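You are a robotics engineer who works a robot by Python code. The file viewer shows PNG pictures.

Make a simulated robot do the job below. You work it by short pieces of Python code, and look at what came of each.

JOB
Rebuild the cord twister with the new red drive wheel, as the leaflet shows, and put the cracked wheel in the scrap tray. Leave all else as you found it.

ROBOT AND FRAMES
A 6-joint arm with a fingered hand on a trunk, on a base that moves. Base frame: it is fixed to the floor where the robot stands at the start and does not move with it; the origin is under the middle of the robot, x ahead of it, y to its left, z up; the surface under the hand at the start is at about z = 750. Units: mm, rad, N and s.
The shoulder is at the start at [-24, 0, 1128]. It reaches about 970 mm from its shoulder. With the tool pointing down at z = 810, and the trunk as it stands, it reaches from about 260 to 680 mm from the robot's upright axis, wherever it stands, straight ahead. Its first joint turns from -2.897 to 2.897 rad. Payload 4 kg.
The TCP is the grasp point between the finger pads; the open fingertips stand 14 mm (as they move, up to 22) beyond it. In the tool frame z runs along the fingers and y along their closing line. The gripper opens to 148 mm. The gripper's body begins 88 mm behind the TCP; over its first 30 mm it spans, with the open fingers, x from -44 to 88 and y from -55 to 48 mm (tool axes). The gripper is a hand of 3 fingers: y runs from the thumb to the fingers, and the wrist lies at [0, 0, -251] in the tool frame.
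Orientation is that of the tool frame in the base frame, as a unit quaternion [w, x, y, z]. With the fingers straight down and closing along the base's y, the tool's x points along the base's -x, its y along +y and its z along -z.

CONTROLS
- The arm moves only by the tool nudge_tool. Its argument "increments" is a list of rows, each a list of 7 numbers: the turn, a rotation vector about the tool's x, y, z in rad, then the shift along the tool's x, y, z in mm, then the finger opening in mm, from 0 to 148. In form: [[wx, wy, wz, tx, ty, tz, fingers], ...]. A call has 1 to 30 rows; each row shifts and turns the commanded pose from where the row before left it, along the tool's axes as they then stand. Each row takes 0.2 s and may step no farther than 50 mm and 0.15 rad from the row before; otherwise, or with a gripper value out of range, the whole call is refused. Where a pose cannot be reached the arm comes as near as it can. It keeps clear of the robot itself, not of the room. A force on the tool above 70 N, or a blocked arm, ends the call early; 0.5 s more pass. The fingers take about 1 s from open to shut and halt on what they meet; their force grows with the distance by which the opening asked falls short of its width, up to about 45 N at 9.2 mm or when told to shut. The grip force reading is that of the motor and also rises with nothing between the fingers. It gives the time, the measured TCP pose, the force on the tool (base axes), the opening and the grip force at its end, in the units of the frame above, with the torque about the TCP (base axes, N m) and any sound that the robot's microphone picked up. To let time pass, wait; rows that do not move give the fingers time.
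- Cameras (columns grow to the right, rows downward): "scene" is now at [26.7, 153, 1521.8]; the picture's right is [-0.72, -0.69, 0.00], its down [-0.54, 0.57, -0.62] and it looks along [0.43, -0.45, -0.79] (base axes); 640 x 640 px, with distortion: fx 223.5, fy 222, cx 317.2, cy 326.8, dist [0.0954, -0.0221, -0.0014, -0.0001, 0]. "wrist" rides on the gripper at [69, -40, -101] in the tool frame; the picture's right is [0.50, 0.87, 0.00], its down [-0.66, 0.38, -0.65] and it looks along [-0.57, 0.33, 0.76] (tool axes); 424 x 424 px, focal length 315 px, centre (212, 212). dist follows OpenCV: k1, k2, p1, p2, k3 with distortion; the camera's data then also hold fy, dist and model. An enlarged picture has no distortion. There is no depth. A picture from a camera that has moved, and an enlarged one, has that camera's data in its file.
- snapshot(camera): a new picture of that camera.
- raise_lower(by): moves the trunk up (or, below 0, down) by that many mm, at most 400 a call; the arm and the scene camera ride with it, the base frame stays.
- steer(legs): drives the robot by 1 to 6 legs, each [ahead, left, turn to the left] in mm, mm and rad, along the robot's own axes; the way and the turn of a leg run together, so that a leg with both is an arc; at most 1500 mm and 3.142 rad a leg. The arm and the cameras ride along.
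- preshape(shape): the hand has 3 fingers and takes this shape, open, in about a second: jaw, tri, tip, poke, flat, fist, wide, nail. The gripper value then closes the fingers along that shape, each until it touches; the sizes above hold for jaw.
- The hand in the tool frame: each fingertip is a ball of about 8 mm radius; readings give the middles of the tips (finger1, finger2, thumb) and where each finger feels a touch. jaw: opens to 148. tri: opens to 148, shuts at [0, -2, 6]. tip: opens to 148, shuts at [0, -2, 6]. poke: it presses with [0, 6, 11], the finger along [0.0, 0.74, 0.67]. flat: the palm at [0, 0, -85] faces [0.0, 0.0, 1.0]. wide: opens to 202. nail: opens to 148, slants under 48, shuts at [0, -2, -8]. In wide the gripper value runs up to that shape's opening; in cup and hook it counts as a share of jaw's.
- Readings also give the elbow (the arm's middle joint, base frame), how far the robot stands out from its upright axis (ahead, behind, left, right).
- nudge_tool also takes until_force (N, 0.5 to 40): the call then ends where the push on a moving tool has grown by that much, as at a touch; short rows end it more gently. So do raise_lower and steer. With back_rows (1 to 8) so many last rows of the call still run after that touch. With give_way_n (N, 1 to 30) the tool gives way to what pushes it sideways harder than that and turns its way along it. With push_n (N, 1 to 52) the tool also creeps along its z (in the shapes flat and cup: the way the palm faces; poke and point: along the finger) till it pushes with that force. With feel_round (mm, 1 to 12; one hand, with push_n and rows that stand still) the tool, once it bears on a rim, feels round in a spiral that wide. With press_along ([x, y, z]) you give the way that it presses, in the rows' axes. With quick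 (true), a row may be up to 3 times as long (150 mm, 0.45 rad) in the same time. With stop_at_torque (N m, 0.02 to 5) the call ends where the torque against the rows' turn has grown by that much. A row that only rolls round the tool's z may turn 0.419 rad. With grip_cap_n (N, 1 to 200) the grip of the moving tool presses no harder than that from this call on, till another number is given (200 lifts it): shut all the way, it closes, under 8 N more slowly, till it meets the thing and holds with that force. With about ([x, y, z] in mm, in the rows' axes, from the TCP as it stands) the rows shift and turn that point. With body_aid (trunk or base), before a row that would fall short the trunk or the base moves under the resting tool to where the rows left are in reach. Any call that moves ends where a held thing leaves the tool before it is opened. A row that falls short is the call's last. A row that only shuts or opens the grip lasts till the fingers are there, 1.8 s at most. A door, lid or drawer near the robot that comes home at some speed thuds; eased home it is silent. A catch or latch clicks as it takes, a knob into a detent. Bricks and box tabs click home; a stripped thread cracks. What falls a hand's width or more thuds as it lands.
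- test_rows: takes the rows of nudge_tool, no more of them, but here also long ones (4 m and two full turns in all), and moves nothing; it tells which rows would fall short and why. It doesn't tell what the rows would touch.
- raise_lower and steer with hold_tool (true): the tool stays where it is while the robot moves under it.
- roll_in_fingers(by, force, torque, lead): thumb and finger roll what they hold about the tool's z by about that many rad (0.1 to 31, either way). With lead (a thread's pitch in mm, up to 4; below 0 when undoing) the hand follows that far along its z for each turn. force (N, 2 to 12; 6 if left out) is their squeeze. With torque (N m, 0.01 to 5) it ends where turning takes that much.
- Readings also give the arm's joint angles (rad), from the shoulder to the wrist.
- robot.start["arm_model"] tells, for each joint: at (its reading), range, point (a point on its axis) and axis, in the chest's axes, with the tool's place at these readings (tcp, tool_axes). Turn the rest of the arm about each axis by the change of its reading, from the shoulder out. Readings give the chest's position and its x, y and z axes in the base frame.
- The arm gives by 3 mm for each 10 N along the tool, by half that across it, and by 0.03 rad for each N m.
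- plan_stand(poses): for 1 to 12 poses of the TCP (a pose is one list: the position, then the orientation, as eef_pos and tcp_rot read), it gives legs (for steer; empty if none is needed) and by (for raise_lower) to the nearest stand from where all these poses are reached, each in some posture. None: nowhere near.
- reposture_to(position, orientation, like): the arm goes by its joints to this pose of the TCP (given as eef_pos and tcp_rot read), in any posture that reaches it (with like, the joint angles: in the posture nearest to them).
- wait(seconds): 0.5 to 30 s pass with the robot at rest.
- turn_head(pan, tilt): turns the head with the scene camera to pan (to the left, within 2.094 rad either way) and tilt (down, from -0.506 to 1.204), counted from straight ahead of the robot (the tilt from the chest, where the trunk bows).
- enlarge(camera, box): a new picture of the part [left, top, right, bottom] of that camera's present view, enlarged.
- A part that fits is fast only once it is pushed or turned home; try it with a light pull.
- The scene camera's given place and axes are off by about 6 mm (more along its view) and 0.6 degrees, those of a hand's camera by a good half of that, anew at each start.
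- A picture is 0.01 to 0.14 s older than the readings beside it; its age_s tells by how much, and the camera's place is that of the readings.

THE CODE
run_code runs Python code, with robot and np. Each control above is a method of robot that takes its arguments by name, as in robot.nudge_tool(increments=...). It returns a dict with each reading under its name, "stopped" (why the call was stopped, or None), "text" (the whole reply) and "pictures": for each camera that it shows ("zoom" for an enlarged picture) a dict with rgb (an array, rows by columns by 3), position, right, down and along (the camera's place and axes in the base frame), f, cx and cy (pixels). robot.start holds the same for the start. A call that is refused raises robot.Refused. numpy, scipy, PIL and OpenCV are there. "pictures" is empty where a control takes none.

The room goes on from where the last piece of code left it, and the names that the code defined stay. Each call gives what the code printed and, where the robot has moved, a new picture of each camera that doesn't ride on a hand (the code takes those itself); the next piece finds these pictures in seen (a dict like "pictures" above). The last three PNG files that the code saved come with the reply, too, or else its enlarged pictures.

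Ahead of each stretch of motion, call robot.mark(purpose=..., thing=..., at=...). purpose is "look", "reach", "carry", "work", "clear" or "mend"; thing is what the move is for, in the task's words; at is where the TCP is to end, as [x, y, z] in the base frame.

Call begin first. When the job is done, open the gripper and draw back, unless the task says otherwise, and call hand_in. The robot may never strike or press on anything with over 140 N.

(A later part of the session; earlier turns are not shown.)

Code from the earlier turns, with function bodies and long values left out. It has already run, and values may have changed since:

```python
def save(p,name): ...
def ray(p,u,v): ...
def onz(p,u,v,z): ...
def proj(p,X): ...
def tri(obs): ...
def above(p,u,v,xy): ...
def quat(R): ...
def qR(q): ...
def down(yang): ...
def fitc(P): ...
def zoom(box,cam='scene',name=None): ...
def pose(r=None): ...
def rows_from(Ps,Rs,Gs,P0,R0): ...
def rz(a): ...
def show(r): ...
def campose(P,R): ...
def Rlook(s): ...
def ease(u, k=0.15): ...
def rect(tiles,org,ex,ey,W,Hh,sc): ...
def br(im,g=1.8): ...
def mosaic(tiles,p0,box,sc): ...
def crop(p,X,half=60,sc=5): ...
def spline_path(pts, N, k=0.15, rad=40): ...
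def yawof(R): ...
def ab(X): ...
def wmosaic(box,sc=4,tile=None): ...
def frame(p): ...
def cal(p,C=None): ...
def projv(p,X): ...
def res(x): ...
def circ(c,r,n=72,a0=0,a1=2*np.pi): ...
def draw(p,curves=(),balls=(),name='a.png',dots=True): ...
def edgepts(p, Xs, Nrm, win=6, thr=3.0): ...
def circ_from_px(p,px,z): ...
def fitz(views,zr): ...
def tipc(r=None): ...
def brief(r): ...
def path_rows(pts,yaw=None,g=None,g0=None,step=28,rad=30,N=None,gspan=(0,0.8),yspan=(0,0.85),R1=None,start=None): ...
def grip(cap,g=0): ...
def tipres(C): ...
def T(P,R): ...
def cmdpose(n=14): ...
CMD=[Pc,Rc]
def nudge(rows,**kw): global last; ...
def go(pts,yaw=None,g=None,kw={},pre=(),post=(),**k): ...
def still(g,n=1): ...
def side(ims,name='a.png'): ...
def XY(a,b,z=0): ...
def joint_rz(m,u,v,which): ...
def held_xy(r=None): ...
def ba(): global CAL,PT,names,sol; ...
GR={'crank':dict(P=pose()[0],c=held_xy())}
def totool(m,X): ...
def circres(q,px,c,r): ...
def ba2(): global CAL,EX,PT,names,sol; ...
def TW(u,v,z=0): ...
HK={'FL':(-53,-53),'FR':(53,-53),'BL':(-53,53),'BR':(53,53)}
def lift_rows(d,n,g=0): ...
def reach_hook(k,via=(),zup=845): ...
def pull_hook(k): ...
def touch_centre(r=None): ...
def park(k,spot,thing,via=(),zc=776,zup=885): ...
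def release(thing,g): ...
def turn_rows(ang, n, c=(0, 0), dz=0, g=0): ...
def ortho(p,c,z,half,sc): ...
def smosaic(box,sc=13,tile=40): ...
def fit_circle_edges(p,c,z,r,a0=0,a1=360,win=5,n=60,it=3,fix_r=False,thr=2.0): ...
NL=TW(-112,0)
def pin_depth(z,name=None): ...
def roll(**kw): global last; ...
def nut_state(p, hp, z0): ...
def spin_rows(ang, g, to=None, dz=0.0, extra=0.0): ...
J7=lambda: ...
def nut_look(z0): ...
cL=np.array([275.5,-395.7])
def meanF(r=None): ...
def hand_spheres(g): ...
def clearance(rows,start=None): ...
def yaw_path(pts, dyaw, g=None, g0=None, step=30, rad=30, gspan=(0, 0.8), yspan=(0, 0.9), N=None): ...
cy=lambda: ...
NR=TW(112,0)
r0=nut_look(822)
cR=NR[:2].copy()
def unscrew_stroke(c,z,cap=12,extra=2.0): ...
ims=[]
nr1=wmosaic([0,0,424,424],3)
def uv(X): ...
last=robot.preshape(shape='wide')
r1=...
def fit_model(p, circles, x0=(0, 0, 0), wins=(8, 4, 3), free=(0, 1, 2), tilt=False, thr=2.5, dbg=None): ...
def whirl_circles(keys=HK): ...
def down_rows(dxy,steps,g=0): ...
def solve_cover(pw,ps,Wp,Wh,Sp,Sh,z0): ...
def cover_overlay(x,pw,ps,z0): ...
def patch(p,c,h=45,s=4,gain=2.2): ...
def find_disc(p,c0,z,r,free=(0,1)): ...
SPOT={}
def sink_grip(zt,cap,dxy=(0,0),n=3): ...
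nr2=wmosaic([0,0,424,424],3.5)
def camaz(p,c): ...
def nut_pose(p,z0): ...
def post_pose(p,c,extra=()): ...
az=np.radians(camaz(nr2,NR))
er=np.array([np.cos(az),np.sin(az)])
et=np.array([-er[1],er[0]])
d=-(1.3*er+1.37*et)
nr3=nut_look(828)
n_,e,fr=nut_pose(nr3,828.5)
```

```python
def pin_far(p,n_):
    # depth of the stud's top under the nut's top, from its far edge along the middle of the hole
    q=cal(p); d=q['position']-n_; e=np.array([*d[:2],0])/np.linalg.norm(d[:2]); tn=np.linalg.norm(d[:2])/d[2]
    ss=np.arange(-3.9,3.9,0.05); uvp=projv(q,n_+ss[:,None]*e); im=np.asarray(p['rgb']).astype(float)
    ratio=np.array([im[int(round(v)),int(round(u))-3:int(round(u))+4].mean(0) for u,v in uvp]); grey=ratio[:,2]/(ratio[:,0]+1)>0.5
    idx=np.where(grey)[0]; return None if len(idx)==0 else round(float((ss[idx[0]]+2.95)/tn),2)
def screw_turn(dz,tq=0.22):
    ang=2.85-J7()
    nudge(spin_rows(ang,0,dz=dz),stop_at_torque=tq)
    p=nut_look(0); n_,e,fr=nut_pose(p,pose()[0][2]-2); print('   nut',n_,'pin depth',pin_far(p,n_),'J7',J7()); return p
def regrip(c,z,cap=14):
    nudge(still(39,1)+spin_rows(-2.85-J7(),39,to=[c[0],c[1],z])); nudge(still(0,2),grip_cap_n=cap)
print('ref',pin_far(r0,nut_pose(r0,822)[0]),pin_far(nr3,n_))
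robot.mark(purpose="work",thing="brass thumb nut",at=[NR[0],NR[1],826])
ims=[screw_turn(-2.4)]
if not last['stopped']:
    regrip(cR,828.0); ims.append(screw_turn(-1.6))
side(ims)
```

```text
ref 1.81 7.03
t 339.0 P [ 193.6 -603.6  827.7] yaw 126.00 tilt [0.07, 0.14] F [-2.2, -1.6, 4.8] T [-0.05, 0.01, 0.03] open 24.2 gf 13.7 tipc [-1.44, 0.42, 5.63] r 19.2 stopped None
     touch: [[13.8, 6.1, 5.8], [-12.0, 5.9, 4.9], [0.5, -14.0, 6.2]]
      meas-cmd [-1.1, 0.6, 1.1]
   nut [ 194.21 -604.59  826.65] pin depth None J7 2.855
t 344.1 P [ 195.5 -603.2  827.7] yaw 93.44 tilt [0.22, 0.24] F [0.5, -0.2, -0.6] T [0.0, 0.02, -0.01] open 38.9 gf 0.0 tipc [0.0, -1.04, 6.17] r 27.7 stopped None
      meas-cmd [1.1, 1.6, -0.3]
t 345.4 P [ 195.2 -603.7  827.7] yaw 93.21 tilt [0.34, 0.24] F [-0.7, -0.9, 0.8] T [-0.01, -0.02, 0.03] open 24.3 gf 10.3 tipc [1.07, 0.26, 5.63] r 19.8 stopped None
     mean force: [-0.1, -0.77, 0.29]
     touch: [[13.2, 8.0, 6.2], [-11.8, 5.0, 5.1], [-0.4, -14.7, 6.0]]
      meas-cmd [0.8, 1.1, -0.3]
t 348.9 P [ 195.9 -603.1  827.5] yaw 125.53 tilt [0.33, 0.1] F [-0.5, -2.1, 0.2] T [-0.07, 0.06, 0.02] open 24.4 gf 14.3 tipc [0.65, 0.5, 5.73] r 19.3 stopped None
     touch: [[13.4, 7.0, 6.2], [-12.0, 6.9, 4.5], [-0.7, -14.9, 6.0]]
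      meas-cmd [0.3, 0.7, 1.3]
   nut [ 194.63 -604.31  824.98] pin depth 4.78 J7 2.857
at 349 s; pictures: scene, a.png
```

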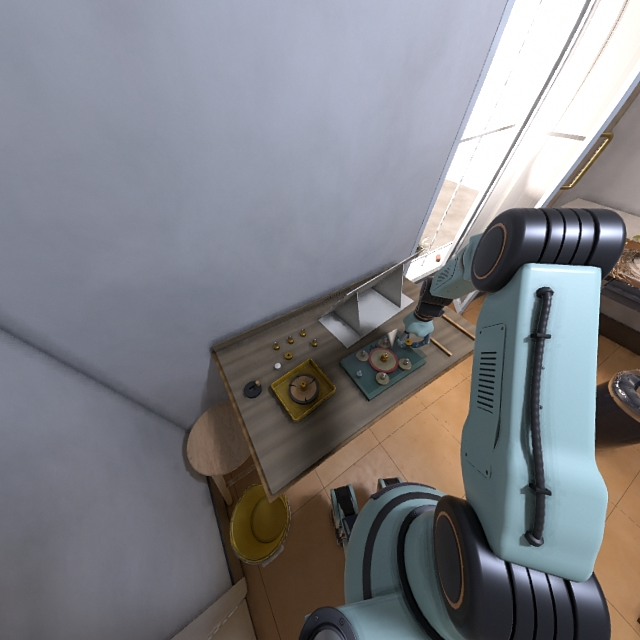

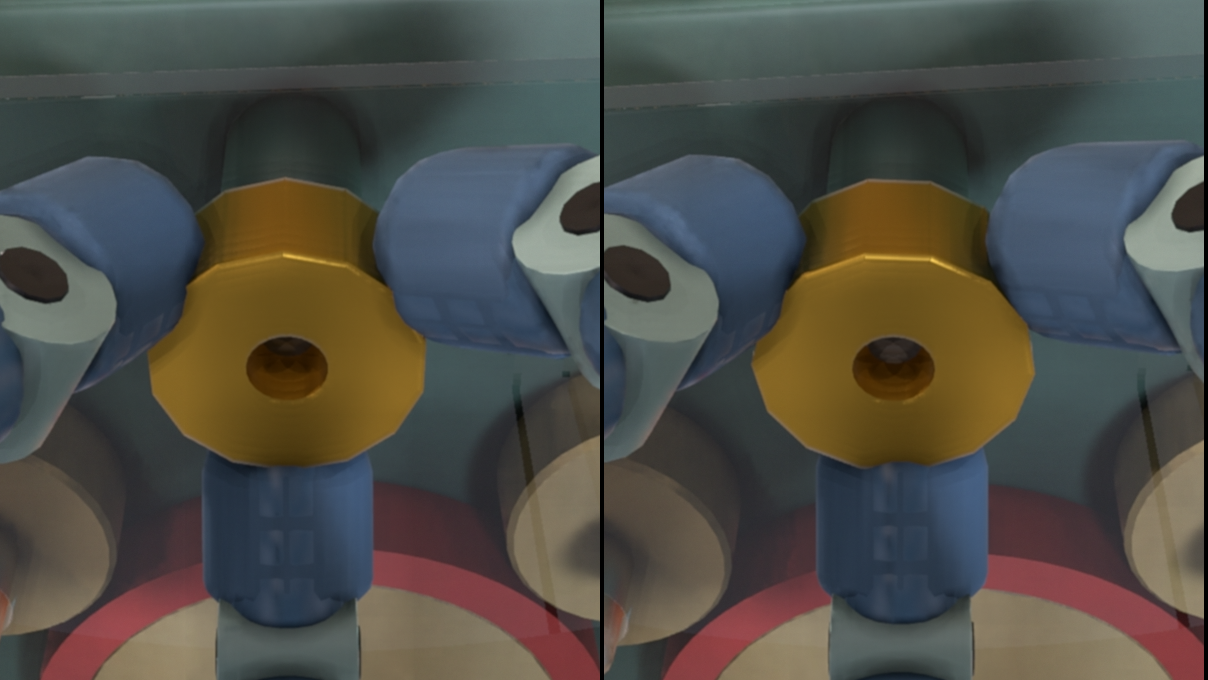

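```python
ims=[]
for z,dz in ((827.2,-1.3),(826.9,-1.0)):
    regrip(cR,z); ims.append(screw_turn(dz))
    if last['stopped']: break
side(ims)
```

```text
t 353.1 P [ 194.3 -605.2  827.3] yaw 92.75 tilt [0.11, 0.35] F [0.9, 0.2, 0.3] T [-0.01, 0.01, -0.03] open 39.6 gf 0.1 tipc [0.28, 0.06, 6.03] r 27.9 stopped None
      meas-cmd [-0.1, -0.4, 0.1]
t 354.4 P [ 194.1 -605.6  827. ] yaw 92.41 tilt [0.11, 0.23] F [-0.3, 0.4, -0.7] T [0.0, 0.02, -0.07] open 25.0 gf 9.5 tipc [-0.91, 0.38, 5.4] r 19.8 stopped None
     mean force: [0.04, -0.44, 0.07]
     touch: [[11.4, 8.3, 5.2], [-13.0, 7.6, 5.3], [-1.2, -14.2, 5.8]]
      meas-cmd [-0.3, -0.8, -0.2]
t 357.9 P [ 194.2 -605.2  825.2] yaw 126.00 tilt [0.22, 0.07] F [-0.3, -3.3, 0.1] T [0.0, -0.02, 0.01] open 24.9 gf 13.6 tipc [-1.01, 0.32, 5.37] r 19.7 stopped None
     touch: [[11.7, 7.6, 4.2], [-12.8, 7.7, 4.8], [-2.5, -13.8, 6.0]]
      meas-cmd [-0.1, -0.5, -0.9]
   nut [ 195.95 -605.24  824.36] pin depth 3.64 J7 2.847
t 362.1 P [ 195.4 -603.3  827.7] yaw 92.98 tilt [0.22, 0.23] F [0.2, -0.1, 0.4] T [0.03, -0.02, -0.03] open 40.0 gf 0.0 tipc [-1.01, -0.42, 5.17] r 27.4 stopped None
      meas-cmd [1.0, 1.5, 0.8]
t 363.6 P [ 195.5 -603.2  827.3] yaw 92.64 tilt [0.11, 0.12] F [-0.2, 0.0, -0.9] T [0.02, -0.02, 0.01] open 26.2 gf 9.4 tipc [-0.52, -1.59, 5.53] r 19.8 stopped None
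     mean force: [0.37, -0.4, 0.07]
     touch: [[12.7, 6.8, 4.8], [-11.3, 7.8, 5.7], [1.2, -14.5, 5.0]]
      meas-cmd [1.1, 1.6, 0.4]
t 367.0 P [ 194.7 -603.9  825.6] yaw 125.75 tilt [0.47, 0.03] F [1.2, 4.6, 0.1] T [0.03, -0.04, 0.01] open 26.2 gf 13.7 tipc [-0.49, -0.37, 4.67] r 19.1 stopped None
     touch: [[11.9, 7.2, 5.1], [-12.0, 9.0, 5.5], [-0.3, -14.4, 5.1]]
      meas-cmd [0.3, 1.1, -0.2]
   nut [ 194.94 -604.34  824.68] pin depth 2.3 J7 2.84
at 367 s; pictures: scene, a.png
```

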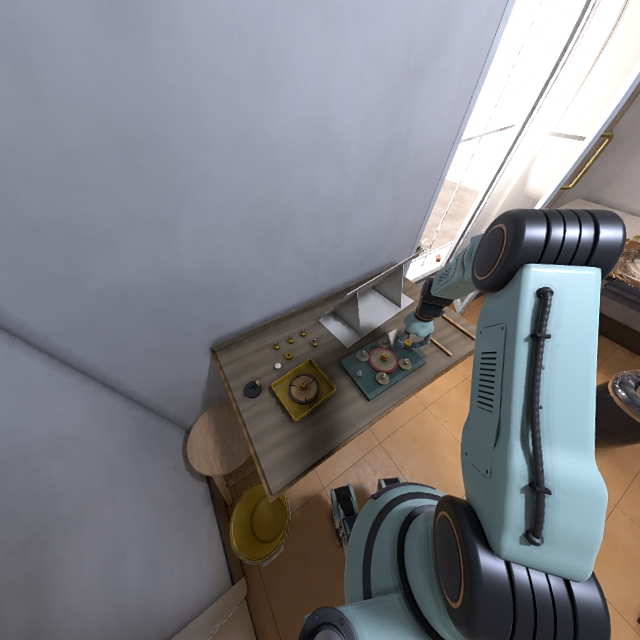

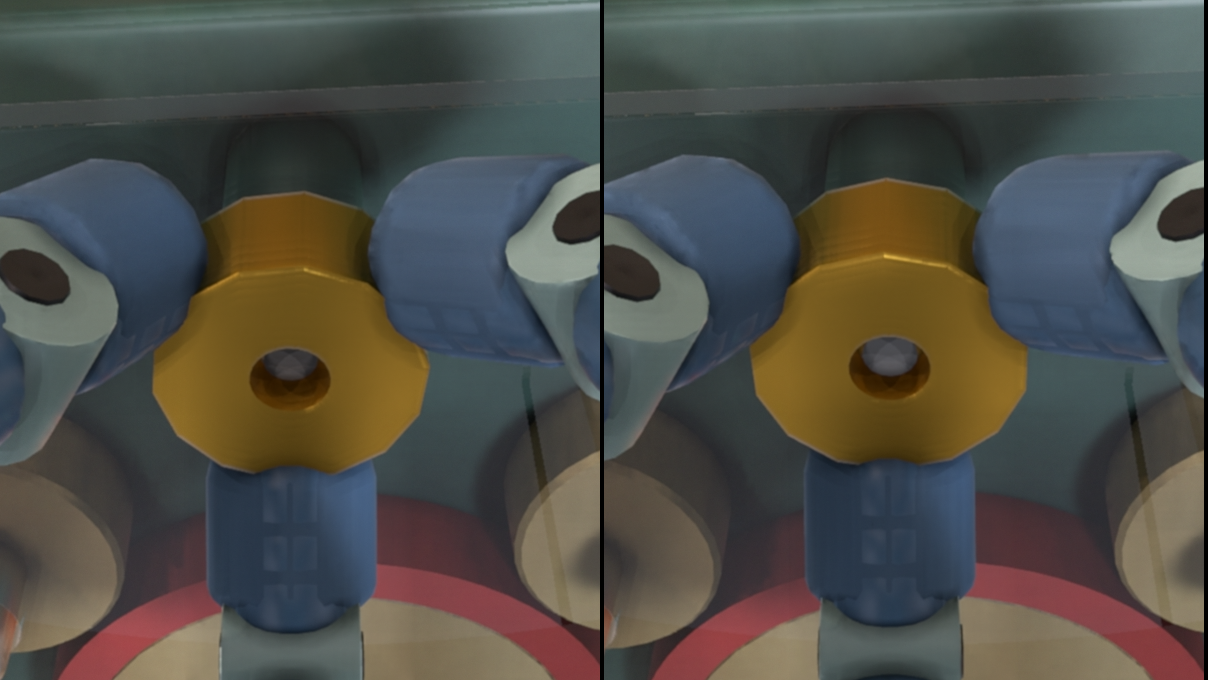

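```python
regrip(cR,826.6,cap=20)
j0=J7()
nudge(turn_rows(4.2,24,dz=0.4),stop_at_torque=0.2)
p=nut_look(0); n_,e,fr=nut_pose(p,823); print('   nut',n_,'pin depth',pin_far(p,n_),'turned',J7()-j0); side([r0,p])
```

```text
t 371.3 P [ 193.8 -604.9  827.7] yaw 92.41 tilt [0.34, 0.12] F [0.1, -0.9, -0.6] T [0.01, 0.01, 0.0] open 40.0 gf 0.1 tipc [-0.03, 0.76, 6.2] r 28.0 stopped None
      meas-cmd [-0.6, -0.1, 1.1]
t 372.6 P [ 194.1 -602.8  827.8] yaw 92.06 tilt [0.22, 0.23] F [1.0, 1.5, -0.1] T [0.02, -0.01, 0.03] open 27.0 gf 14.1 tipc [-0.31, 0.26, 4.67] r 19.2 stopped None
     mean force: [0.28, 0.86, 0.32]
     touch: [[12.0, 5.4, 5.1], [-13.9, 6.0, 5.2], [0.3, -14.5, 5.2]]
      meas-cmd [-0.3, 2.0, 1.2]
t 377.5 P [ 194.5 -603.9  826.3] yaw -117.07 tilt [0.3, 0.28] F [-0.6, 0.9, -0.2] T [-0.05, 0.01, 0.21] open 25.8 gf 19.9 tipc [2.06, 0.09, 4.93] r 19.2 stopped stopped in row 22: the torque grew by the amount asked; the commanded pose is now the measured one
     touch: [[14.9, 5.2, 4.6], [-10.7, 5.0, 4.7], [1.0, -13.8, 5.1]]
     stopped in row 22: the torque grew by the amount asked; the commanded pose is now the measured one
      meas-cmd [1.8, -0.5, -0.1]
   nut [ 192.49 -603.21  821.68] pin depth 1.17 turned 3.648
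at 378 s; pictures: scene, a.png
```

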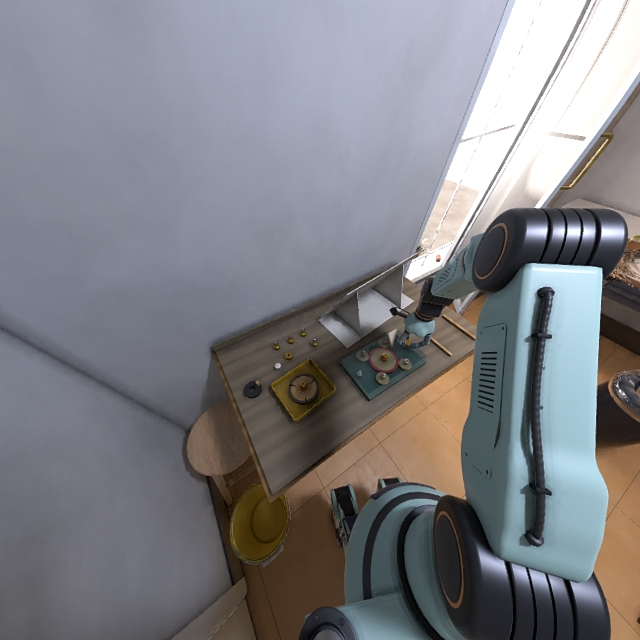

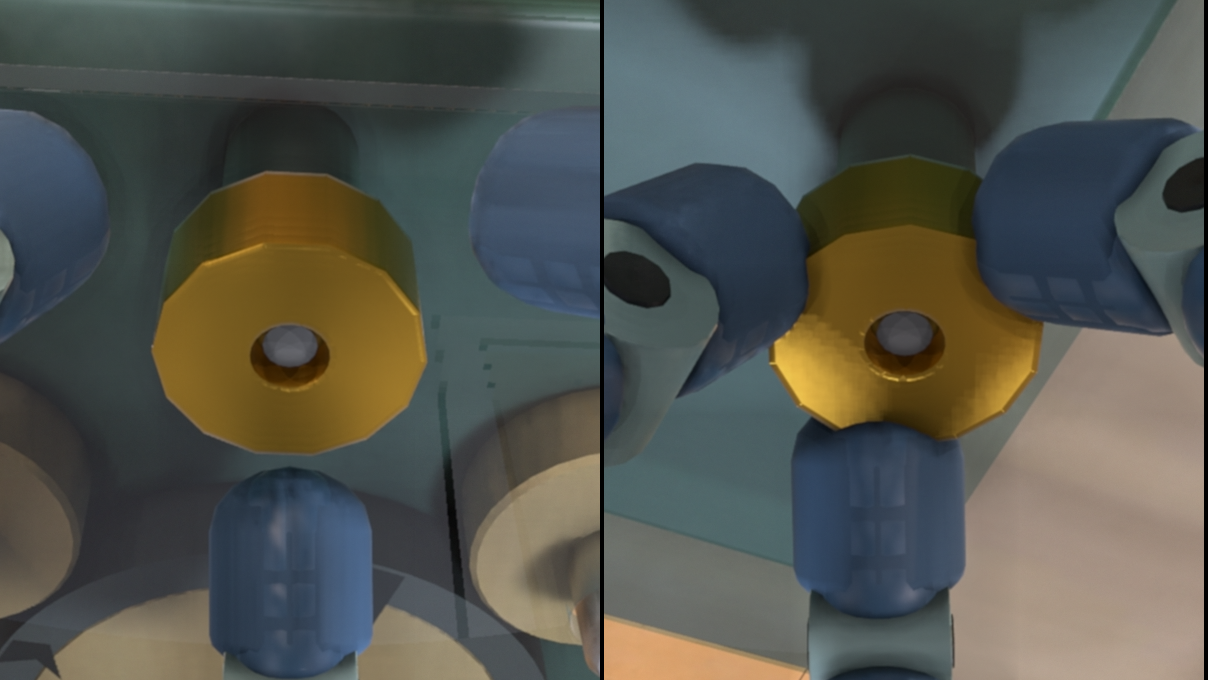

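```python
release('brass thumb nut',42)
P=CMD[0].copy(); X=SPOT['nL']
rows=yaw_path([[P[0],P[1],885],XY(145,-375,885),[X[0],X[1],858],[X[0],X[1],777.5]],-21-cy(),g=44,rad=[25,70,35],yspan=(0.1,0.7),step=30); print(len(rows),clearance(rows))
assert clearance(rows)[0]>20
robot.mark(purpose="reach",thing="brass thumb nut",at=[X[0],X[1],777.3])
nudge(rows)
pk=wmosaic([100,60,330,330],3); c,e,fr=find_disc(pk,X,774.1,14.6); d=(c-pose()[0])[:2]; print(c,e,fr,d)
assert np.linalg.norm(d)<4.5
sink_grip(777.2,14,dxy=d if np.linalg.norm(d)>2 else (0,0))
P=CMD[0].copy()
robot.mark(purpose="carry",thing="brass thumb nut",at=[cL[0],cL[1],830])
rows=yaw_path([[P[0],P[1],860],[*cL,866],[*cL,840]],119-cy(),rad=[35,20],yspan=(0.2,0.98),step=20); print(len(rows),clearance(rows))
assert clearance(rows)[0]>20
nudge(rows); print(J7())
nl2=wmosaic([100,60,330,330],4); side([pk,nl2])
n_,e,fr=nut_pose(nl2,pose()[0][2]-2.5); po=post_pose(nl2,NL); az=np.radians(camaz(nl2,NL)); er=np.array([np.cos(az),np.sin(az)]); et=np.array([-er[1],er[0]]); d=n_[:2]-po[0]
print(n_,e,fr,po,'radial',d@er,'tang',d@et)
```

```text
t 378.8 P [ 194.4 -604.   826.4] yaw -117.18 tilt [0.17, 0.2] F [-0.4, -0.5, 0.2] T [-0.01, -0.04, -0.03] open 42.0 gf 0.0 tipc [0.55, -0.3, 6.13] r 28.9 stopped None
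     mean force: [-0.3, 0.26, -0.21]
      meas-cmd [1.7, -0.6, -0.0]
26 (79, 4, 0)
t 384.3 P [ 536.5 -315.8  779.2] yaw -20.78 tilt [0.15, 0.38] F [-0.3, -0.5, 0.4] T [-0.01, -0.02, 0.0] open 43.7 gf 0.0 tipc [-0.39, -0.31, 6.47] r 30.2 stopped None
      meas-cmd [0.7, 0.8, 1.7]
[ 537.44 -314.43  774.1 ] 0.71 0.71 [0.94 1.37]
t 385.8 P [ 535.4 -316.3  777.2] yaw -20.78 tilt [0.06, 0.32] F [-0.7, 0.0, 1.2] T [0.01, 0.06, -0.03] open 22.4 gf 12.7 tipc [0.74, 1.74, 6.23] r 20.9 stopped None
     mean force: [-0.45, -0.01, 1.49]
     touch: [[14.2, 6.7, 6.0], [-14.2, 6.3, 6.7], [-0.9, -15.2, 10.0]]
      meas-cmd [-0.4, 0.3, 1.7]
25 (85, 15, 3)
t 391.2 P [ 276.2 -396.4  840.4] yaw 119.18 tilt [0.08, 0.14] F [-0.7, -0.1, -0.8] T [0.01, 0.01, -0.01] open 24.4 gf 14.1 tipc [0.37, 0.44, 5.3] r 19.4 stopped None
     touch: [[13.8, 7.5, 4.8], [-13.2, 5.3, 5.2], [0.2, -14.2, 5.6]]
      meas-cmd [0.7, -0.7, 0.4]
-2.861
[ 275.54 -396.35  839.74] 0.69 0.72 (array([ 276.43, -395.68]), 0.16, 0.96) radial 1.0290476932051267 tang -0.41244654582103213
at 391 s; pictures: scene, a.png
```

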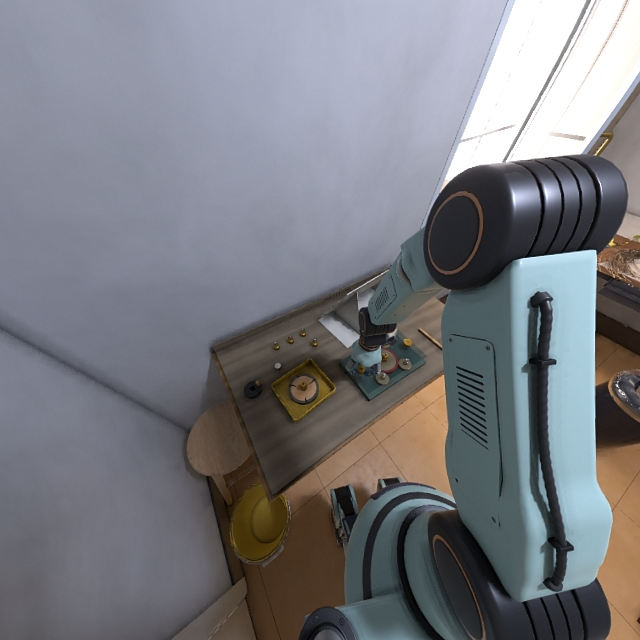

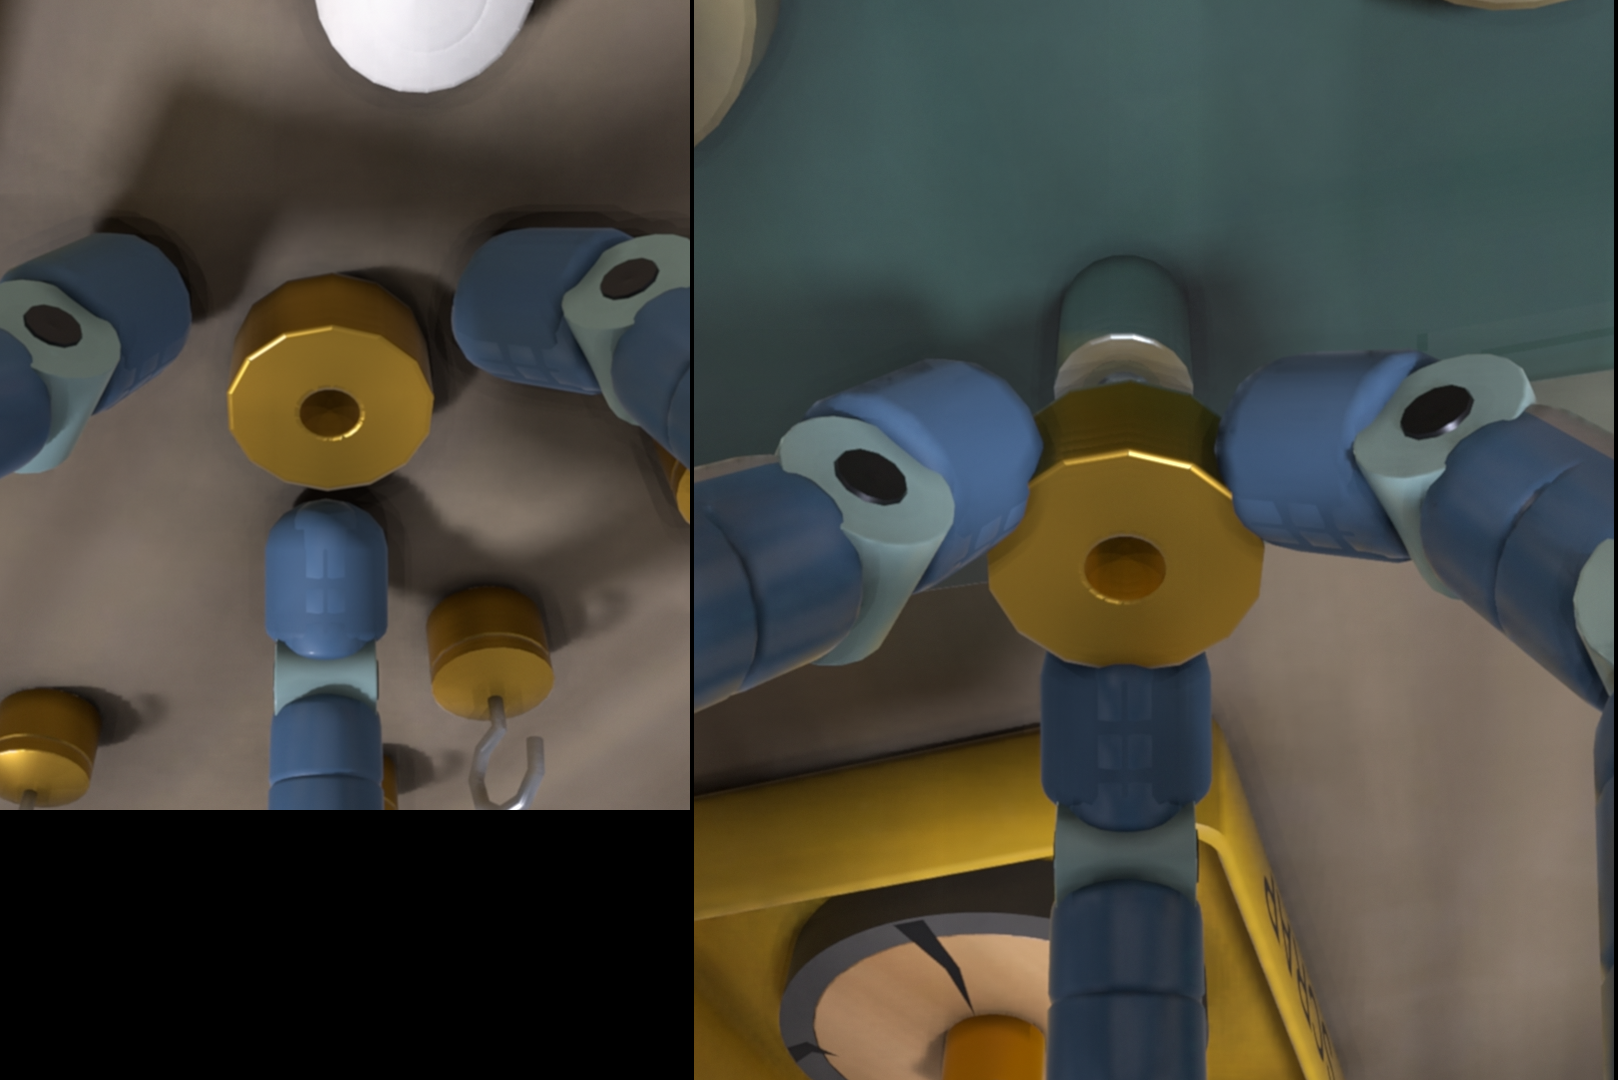

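```python
nudge(down_rows(-0.6*er+0.4*et,[0.5,1,2,2,2,2,2,2,1.5]),until_force=4)
p=nut_look(0); n_,e,fr=nut_pose(p,pose()[0][2]-1.5); print('   nut',n_,'pin depth',pin_far(p,n_)); ims=[p]
assert last['stopped'] and pose()[0][2]<832, 'not on the thread'
robot.mark(purpose="work",thing="brass thumb nut",at=[cL[0],cL[1],826])
ims.append(screw_turn(-2.4))
for z,dz in ((828.0,-1.6),(827.2,-1.3),(826.9,-1.0)):
    if last['stopped']: break
    regrip(cL,z); ims.append(screw_turn(dz))
side([ims[0],ims[-2],ims[-1]])
```

```text
t 393.5 P [ 274.9 -396.2  828.8] yaw 119.18 tilt [0.08, 0.14] F [-0.3, 0.6, 0.6] T [0.02, 0.03, -0.01] open 26.0 gf 14.0 tipc [0.37, 0.12, 4.9] r 19.5 stopped stopped in row 9: the force on the tool changed by as much as was asked; the commanded pose now lies on the row's line, as far along as the tool got
     touch: [[12.8, 6.0, 5.0], [-13.3, 6.1, 4.6], [-0.4, -13.9, 5.1]]
     stopped in row 9: the force on the tool changed by as much as was asked; the commanded pose now lies on the row's line, as far along as the tool got
      meas-cmd [-1.4, -0.9, -0.8]
   nut [ 276.67 -396.54  827.25] pin depth 7.0
t 397.0 P [ 277.1 -395.   828.1] yaw 152.01 tilt [0.22, -0.14] F [-0.9, 0.8, 2.8] T [-0.01, -0.01, 0.03] open 26.0 gf 14.0 tipc [0.37, 0.12, 4.9] r 19.5 stopped None
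     touch: [[12.9, 6.8, 4.9], [-13.5, 5.6, 5.2], [-0.8, -13.9, 4.5]]
      meas-cmd [1.0, 0.2, 1.5]
   nut [ 277.78 -395.23  827.69] pin depth 5.76 J7 2.854
t 401.2 P [ 274.4 -394.8  829. ] yaw 119.07 tilt [-0.0, 0.47] F [0.0, -0.2, 0.4] T [-0.02, -0.01, 0.01] open 40.5 gf 0.0 tipc [0.0, 0.66, 5.27] r 27.4 stopped None
      meas-cmd [-1.1, 0.9, 1.0]
t 402.4 P [ 274.4 -395.2  828.5] yaw 118.82 tilt [0.03, 0.36] F [0.9, -1.7, -0.3] T [0.01, -0.01, 0.01] open 26.3 gf 9.6 tipc [-0.13, -0.21, 4.93] r 19.4 stopped None
     mean force: [0.3, -0.41, 0.18]
     touch: [[11.7, 8.6, 5.3], [-13.0, 7.2, 5.3], [-1.0, -13.7, 5.5]]
      meas-cmd [-1.1, 0.5, 0.5]
t 405.8 P [ 275.7 -396.3  827.2] yaw 151.59 tilt [0.0, 0.0] F [1.5, -2.4, -0.4] T [-0.02, -0.01, 0.01] open 25.7 gf 14.2 tipc [-0.1, 0.4, 4.93] r 19.1 stopped None
     touch: [[12.1, 7.7, 4.5], [-13.1, 6.9, 5.0], [-1.3, -13.8, 4.7]]
      meas-cmd [0.3, -0.5, 0.7]
   nut [ 276.94 -396.12  824.63] pin depth 4.7 J7 2.859
t 410.1 P [ 274.3 -396.2  826.1] yaw 119.19 tilt [0.11, 0.5] F [-0.3, 0.1, -0.6] T [-0.02, 0.0, 0.02] open 39.3 gf 0.2 tipc [-0.89, 0.12, 5.47] r 27.5 stopped None
      meas-cmd [-1.2, -0.5, -1.1]
t 411.5 P [ 274.8 -396.4  825.9] yaw 118.82 tilt [0.14, 0.39] F [0.7, -1.0, 0.0] T [0.0, -0.02, 0.02] open 24.3 gf 9.6 tipc [-0.26, -0.33, 6.13] r 19.6 stopped None
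     mean force: [0.4, -0.44, 0.24]
     touch: [[11.6, 6.3, 4.8], [-11.4, 7.7, 5.7], [-0.6, -14.8, 5.8]]
      meas-cmd [-0.7, -0.7, -1.3]
t 415.0 P [ 275.8 -396.7  825.1] yaw 150.92 tilt [0.35, 0.08] F [0.4, -1.1, -0.4] T [0.05, -0.05, 0.01] open 23.5 gf 9.7 tipc [-1.02, 0.62, 5.9] r 18.9 stopped None
     touch: [[11.1, 8.3, 5.3], [-12.6, 6.8, 6.0], [-0.5, -13.8, 5.8]]
      meas-cmd [0.3, -0.2, -0.7]
   nut [ 275.28 -397.22  825.18] pin depth 0.93 J7 2.866
t 419.2 P [ 274.4 -394.6  825.5] yaw 118.85 tilt [0.14, 0.39] F [1.4, 0.1, -0.1] T [-0.02, 0.02, -0.01] open 39.1 gf 0.0 tipc [-0.28, 0.71, 5.87] r 27.3 stopped None
      meas-cmd [-1.1, 1.1, -1.4]
t 420.5 P [ 277.  -396.2  825.4] yaw 118.49 tilt [0.17, 0.28] F [1.6, -0.5, -0.7] T [-0.02, -0.04, 0.04] open 22.8 gf 9.9 tipc [0.03, 1.17, 5.93] r 19.6 stopped None
     mean force: [0.7, -0.66, 0.05]
     touch: [[11.6, 7.4, 6.7], [-12.6, 8.1, 6.1], [1.4, -14.4, 6.4]]
      meas-cmd [1.5, -0.5, -1.5]
t 424.0 P [ 276.1 -396.   824.5] yaw 151.44 tilt [0.49, 0.29] F [0.7, 0.4, -0.2] T [-0.01, -0.09, 0.08] open 22.9 gf 14.1 tipc [-0.49, 0.99, 5.7] r 19.4 stopped None
     touch: [[11.5, 7.6, 5.0], [-12.4, 9.0, 6.1], [0.8, -15.2, 7.7]]
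      meas-cmd [0.7, -0.6, -1.0]
   nut [ 275.46 -394.9   823.38] pin depth 2.38 J7 2.841
at 424 s; pictures: scene, a.png
```

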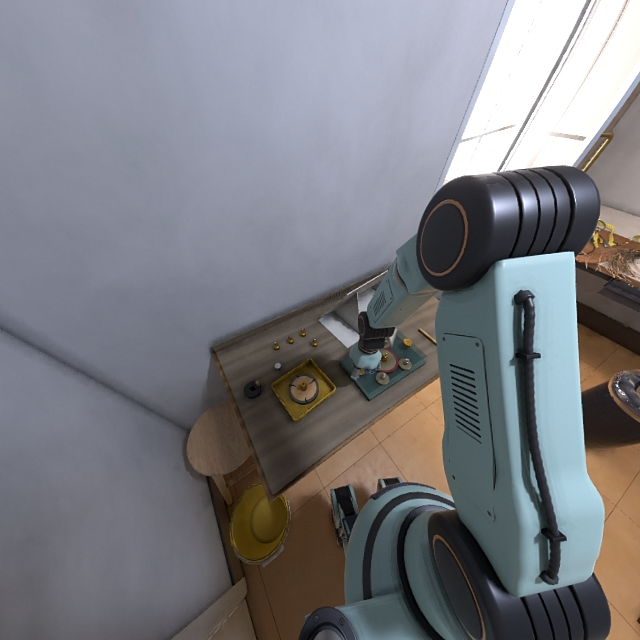

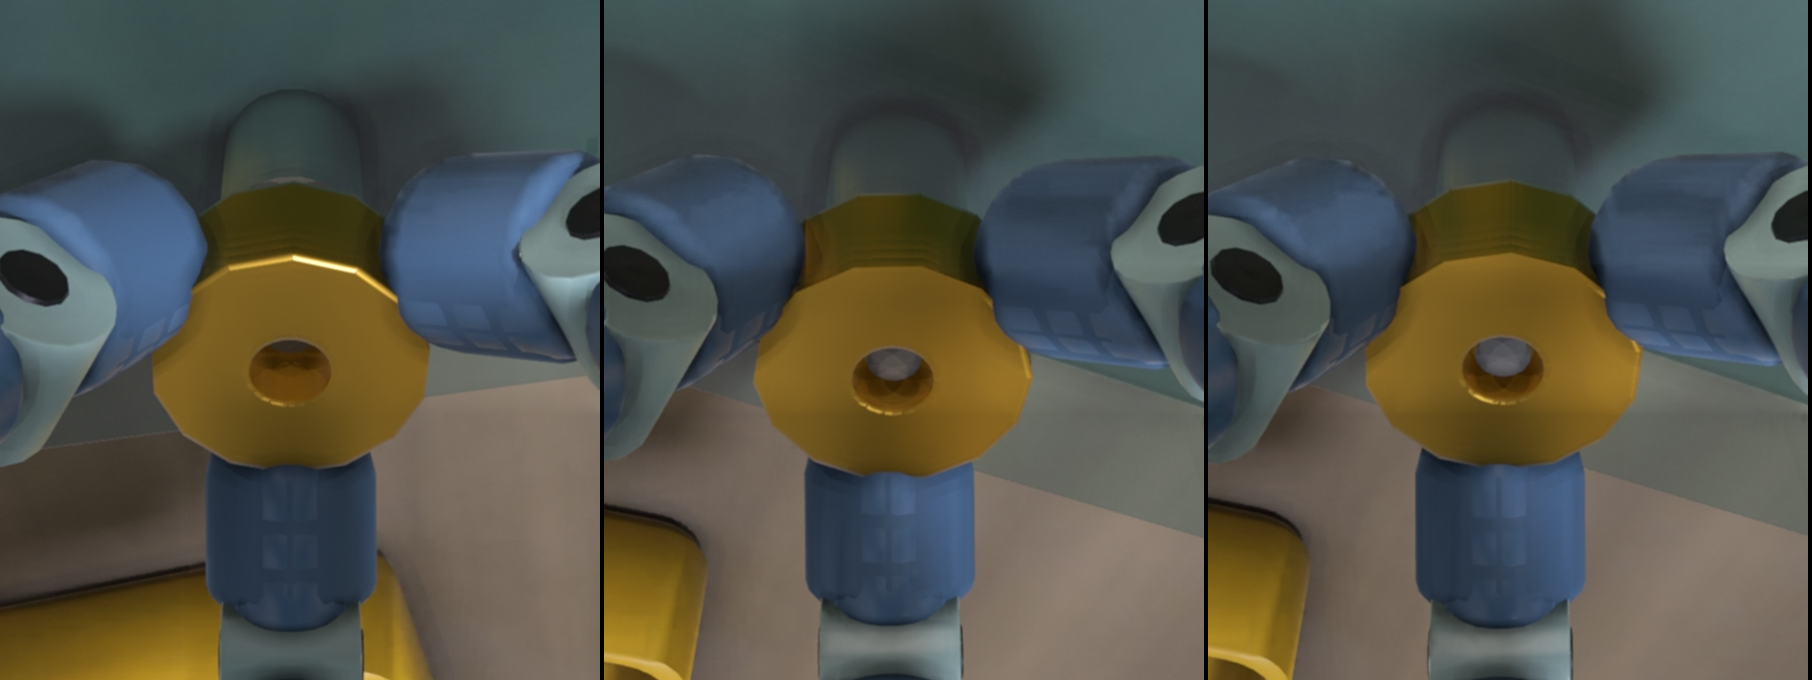

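```python
regrip(cL,826.8,cap=20)
j0=J7()
nudge(turn_rows(4.9,28,dz=0.5),stop_at_torque=0.2)
p=nut_look(0); n_,e,fr=nut_pose(p,823); print('   nut',n_,'pin depth',pin_far(p,n_),'turned',J7()-j0); side([p,GR['BL']['img'],GR['BL']['img1']])
```

```text
t 428.2 P [ 275.7 -396.   825.6] yaw 117.66 tilt [-0.05, 0.22] F [-0.4, 0.7, 0.7] T [0.0, -0.05, 0.01] open 39.8 gf 0.1 tipc [0.03, 0.63, 6.0] r 27.3 stopped None
      meas-cmd [0.2, -0.3, -1.2]
t 429.5 P [ 274.9 -394.7  825.3] yaw 117.41 tilt [0.06, 0.25] F [-0.2, 0.6, -0.6] T [-0.02, -0.03, -0.03] open 25.1 gf 13.9 tipc [0.4, -0.69, 5.5] r 18.7 stopped None
     mean force: [0.08, 0.48, -0.11]
     touch: [[12.7, 5.8, 4.9], [-11.4, 6.4, 5.3], [0.2, -14.3, 4.6]]
      meas-cmd [-0.6, 1.0, -1.5]
t 434.2 P [ 274.5 -396.4  824.8] yaw -80.13 tilt [0.09, 0.24] F [0.2, -1.4, 0.4] T [-0.02, 0.0, 0.19] open 25.2 gf 20.1 tipc [1.11, -0.52, 5.07] r 18.9 stopped stopped in row 21: the torque grew by the amount asked; the commanded pose is now the measured one
     touch: [[13.4, 4.9, 4.6], [-11.8, 6.7, 4.8], [1.1, -14.8, 5.6]]
     stopped in row 21: the torque grew by the amount asked; the commanded pose is now the measured one
      meas-cmd [0.3, -0.4, -0.7]
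   nut [ 274.61 -396.3   821.4 ] pin depth 1.27 turned 3.443
at 434 s; pictures: scene, a.png
```

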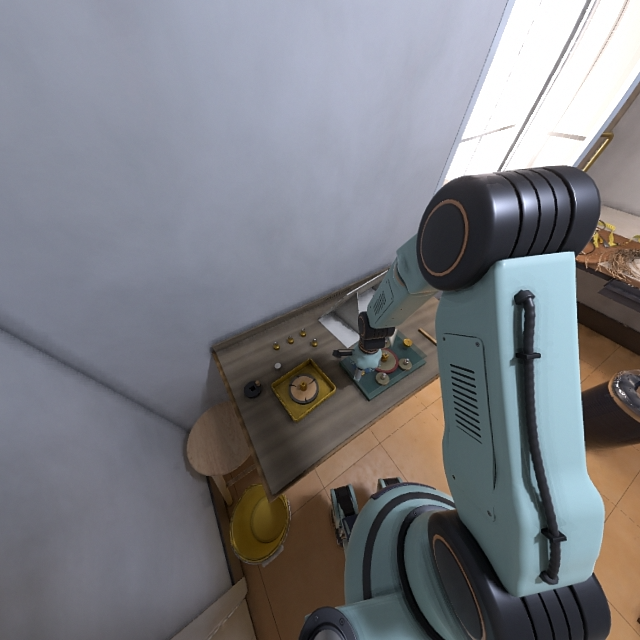

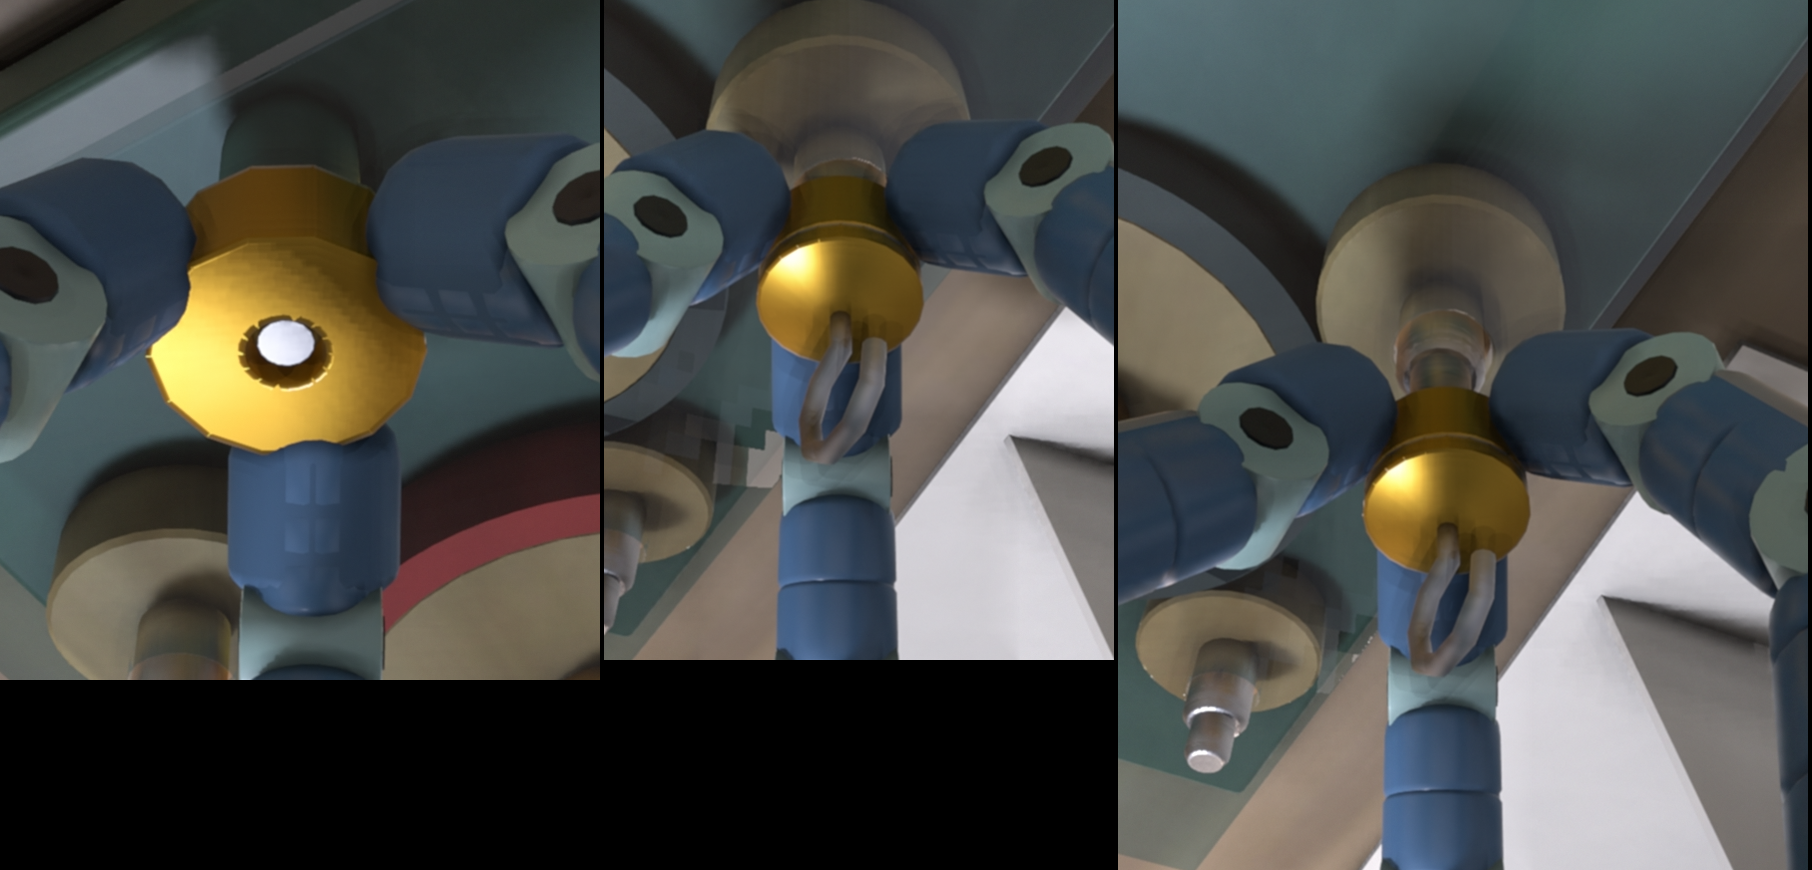

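```python
def hook_offset(p,k,zt=None,dbg=None):
    P,R=p['tcp']; zt=P[2]+0.3 if zt is None else zt; c=np.array([P[0],P[1],zt]); az=camaz(p,c)
    x,e,fr=fit_model(p,[(c,11.2,az+50,az+310)],wins=(14,7),free=(0,1)); c=c+x[:3]
    x,e,fr=fit_model(p,[(c,11.2,az+50,az+310),(c-[0,0,15.0],11.2,az-35,az+35)],wins=(5,4,3),free=(0,1),dbg=dbg); c=c+x[:3]
    w=TW(*HK[k],795.3); xw,ew,fw=fit_model(p,[(w,22.2,az-105,az+105)],wins=(12,6,3,3),free=(0,1,2)); w=w+xw[:3]
    er=np.array([np.cos(np.radians(az)),np.sin(np.radians(az))]); et=np.array([-er[1],er[0]]); d=(c-w)[:2]
    print(k,'hook',c,e,fr,'whirl',w,ew,fw,'radial %.2f tang %.2f'%(d@er,d@et)); return d,er,et
for k in HK:
    hook_offset(GR[k]['img1'],k,zt=GR[k]['img1']['tcp'][0][2]+831-GR[k]['P'][2])
def fetch_hook(k,via_out=(),via_back=(),zup=888):
    P=CMD[0].copy(); X=SPOT[k]
    rows=yaw_path([[P[0],P[1],zup],*via_out,[X[0],X[1],862],[X[0],X[1],777.3]],-21-cy(),g=42,rad=[25]+[60]*len(via_out)+[30],yspan=(0.1,0.7),step=29); assert clearance(rows)[0]>20
    robot.mark(purpose="reach",thing="hook",at=[X[0],X[1],777.3]); nudge(rows)
    pk=wmosaic([100,60,330,330],3); c,e,fr=find_disc(pk,X,777.3,11.3); d=(c-pose()[0])[:2]; print('on table',c,e,fr,d); assert np.linalg.norm(d)<5
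    sink_grip(777.3,25,dxy=d if np.linalg.norm(d)>2.5 else (0,0),n=4); zg=pose()[0][2]
    P=CMD[0].copy(); Xt=TW(*HK[k],846)
    rows=yaw_path([[P[0],P[1],865],*via_back,[Xt[0],Xt[1],884],Xt],-21-cy(),rad=[35]+[60]*len(via_back)+[22],step=28); assert clearance(rows)[0]>20
    robot.mark(purpose="carry",thing="hook",at=[Xt[0],Xt[1],830]); nudge(rows)
    p=wmosaic([100,40,330,330],4); return p,hook_offset(p,k,zt=pose()[0][2]+777.3-zg,dbg='b.png')
release('brass thumb nut',42)
hp,(d,er,et)=fetch_hook('BL',via_out=[XY(215,-350,870)],via_back=[XY(210,-355,880)],zup=862)
```

```text
FL hook [ 205.96 -433.46  849.9 ] 0.67 0.71 whirl [ 204.34 -430.91  796.6 ] 0.21 0.95 radial -2.74 tang -1.26
FR hook [ 165.48 -533.16  848.3 ] 0.62 0.77 whirl [ 165.28 -531.62  794.  ] 0.59 0.77 radial -1.56 tang 0.04
BL hook [ 302.82 -470.55  850.  ] 0.67 0.68 whirl [ 301.57 -468.57  797.47] 0.18 0.97 radial -2.14 tang -0.94
BR hook [ 264.32 -569.34  849.6 ] 0.72 0.73 whirl [ 263.67 -567.53  797.61] 0.14 0.94 radial -1.88 tang -0.39
t 435.3 P [ 273.9 -395.9  825.5] yaw -80.36 tilt [0.09, 0.35] F [-0.7, 0.1, -0.7] T [-0.01, 0.02, -0.02] open 43.8 gf 0.1 tipc [-0.42, 0.4, 5.97] r 29.4 stopped None
     mean force: [0.0, -0.65, 0.16]
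      meas-cmd [-0.3, 0.1, -0.0]
t 438.6 P [ 491.8 -420.6  776.5] yaw -20.94 tilt [0.25, 0.04] F [-0.3, 0.3, -0.1] T [0.01, -0.02, 0.05] open 43.8 gf 0.1 tipc [-0.08, 0.59, 6.03] r 29.6 stopped None
      meas-cmd [1.8, -0.4, -0.8]
on table [ 489.47 -419.01  777.3 ] 0.85 0.65 [-2.33  1.59]
t 440.9 P [ 489.  -419.   777.8] yaw -20.94 tilt [0.25, 0.04] F [-0.5, 0.0, 0.2] T [0.02, -0.01, 0.04] open 20.8 gf 25.2 tipc [0.94, -0.23, 4.47] r 16.1 stopped None
     mean force: [-0.09, -0.03, 0.24]
     touch: [[9.6, 5.9, 4.2], [-8.9, 4.7, 4.5], [1.5, -11.4, 3.6]]
      meas-cmd [1.3, -0.3, -0.3]
t 444.4 P [ 303.7 -470.4  846. ] yaw -21.03 tilt [-0.03, -0.16] F [-0.4, 0.4, -0.6] T [-0.02, -0.03, 0.0] open 20.8 gf 25.1 tipc [0.67, -0.09, 4.3] r 16.2 stopped None
     touch: [[11.5, 5.9, 4.9], [-9.4, 4.9, 5.7], [1.1, -10.7, 3.9]]
      meas-cmd [0.7, -0.7, 0.0]
BL hook [ 302.53 -468.94  845.5 ] 0.66 0.67 whirl [ 302.43 -468.64  796.91] 0.21 0.98 radial -0.31 tang -0.05
at 444 s; pictures: scene, b.png
```

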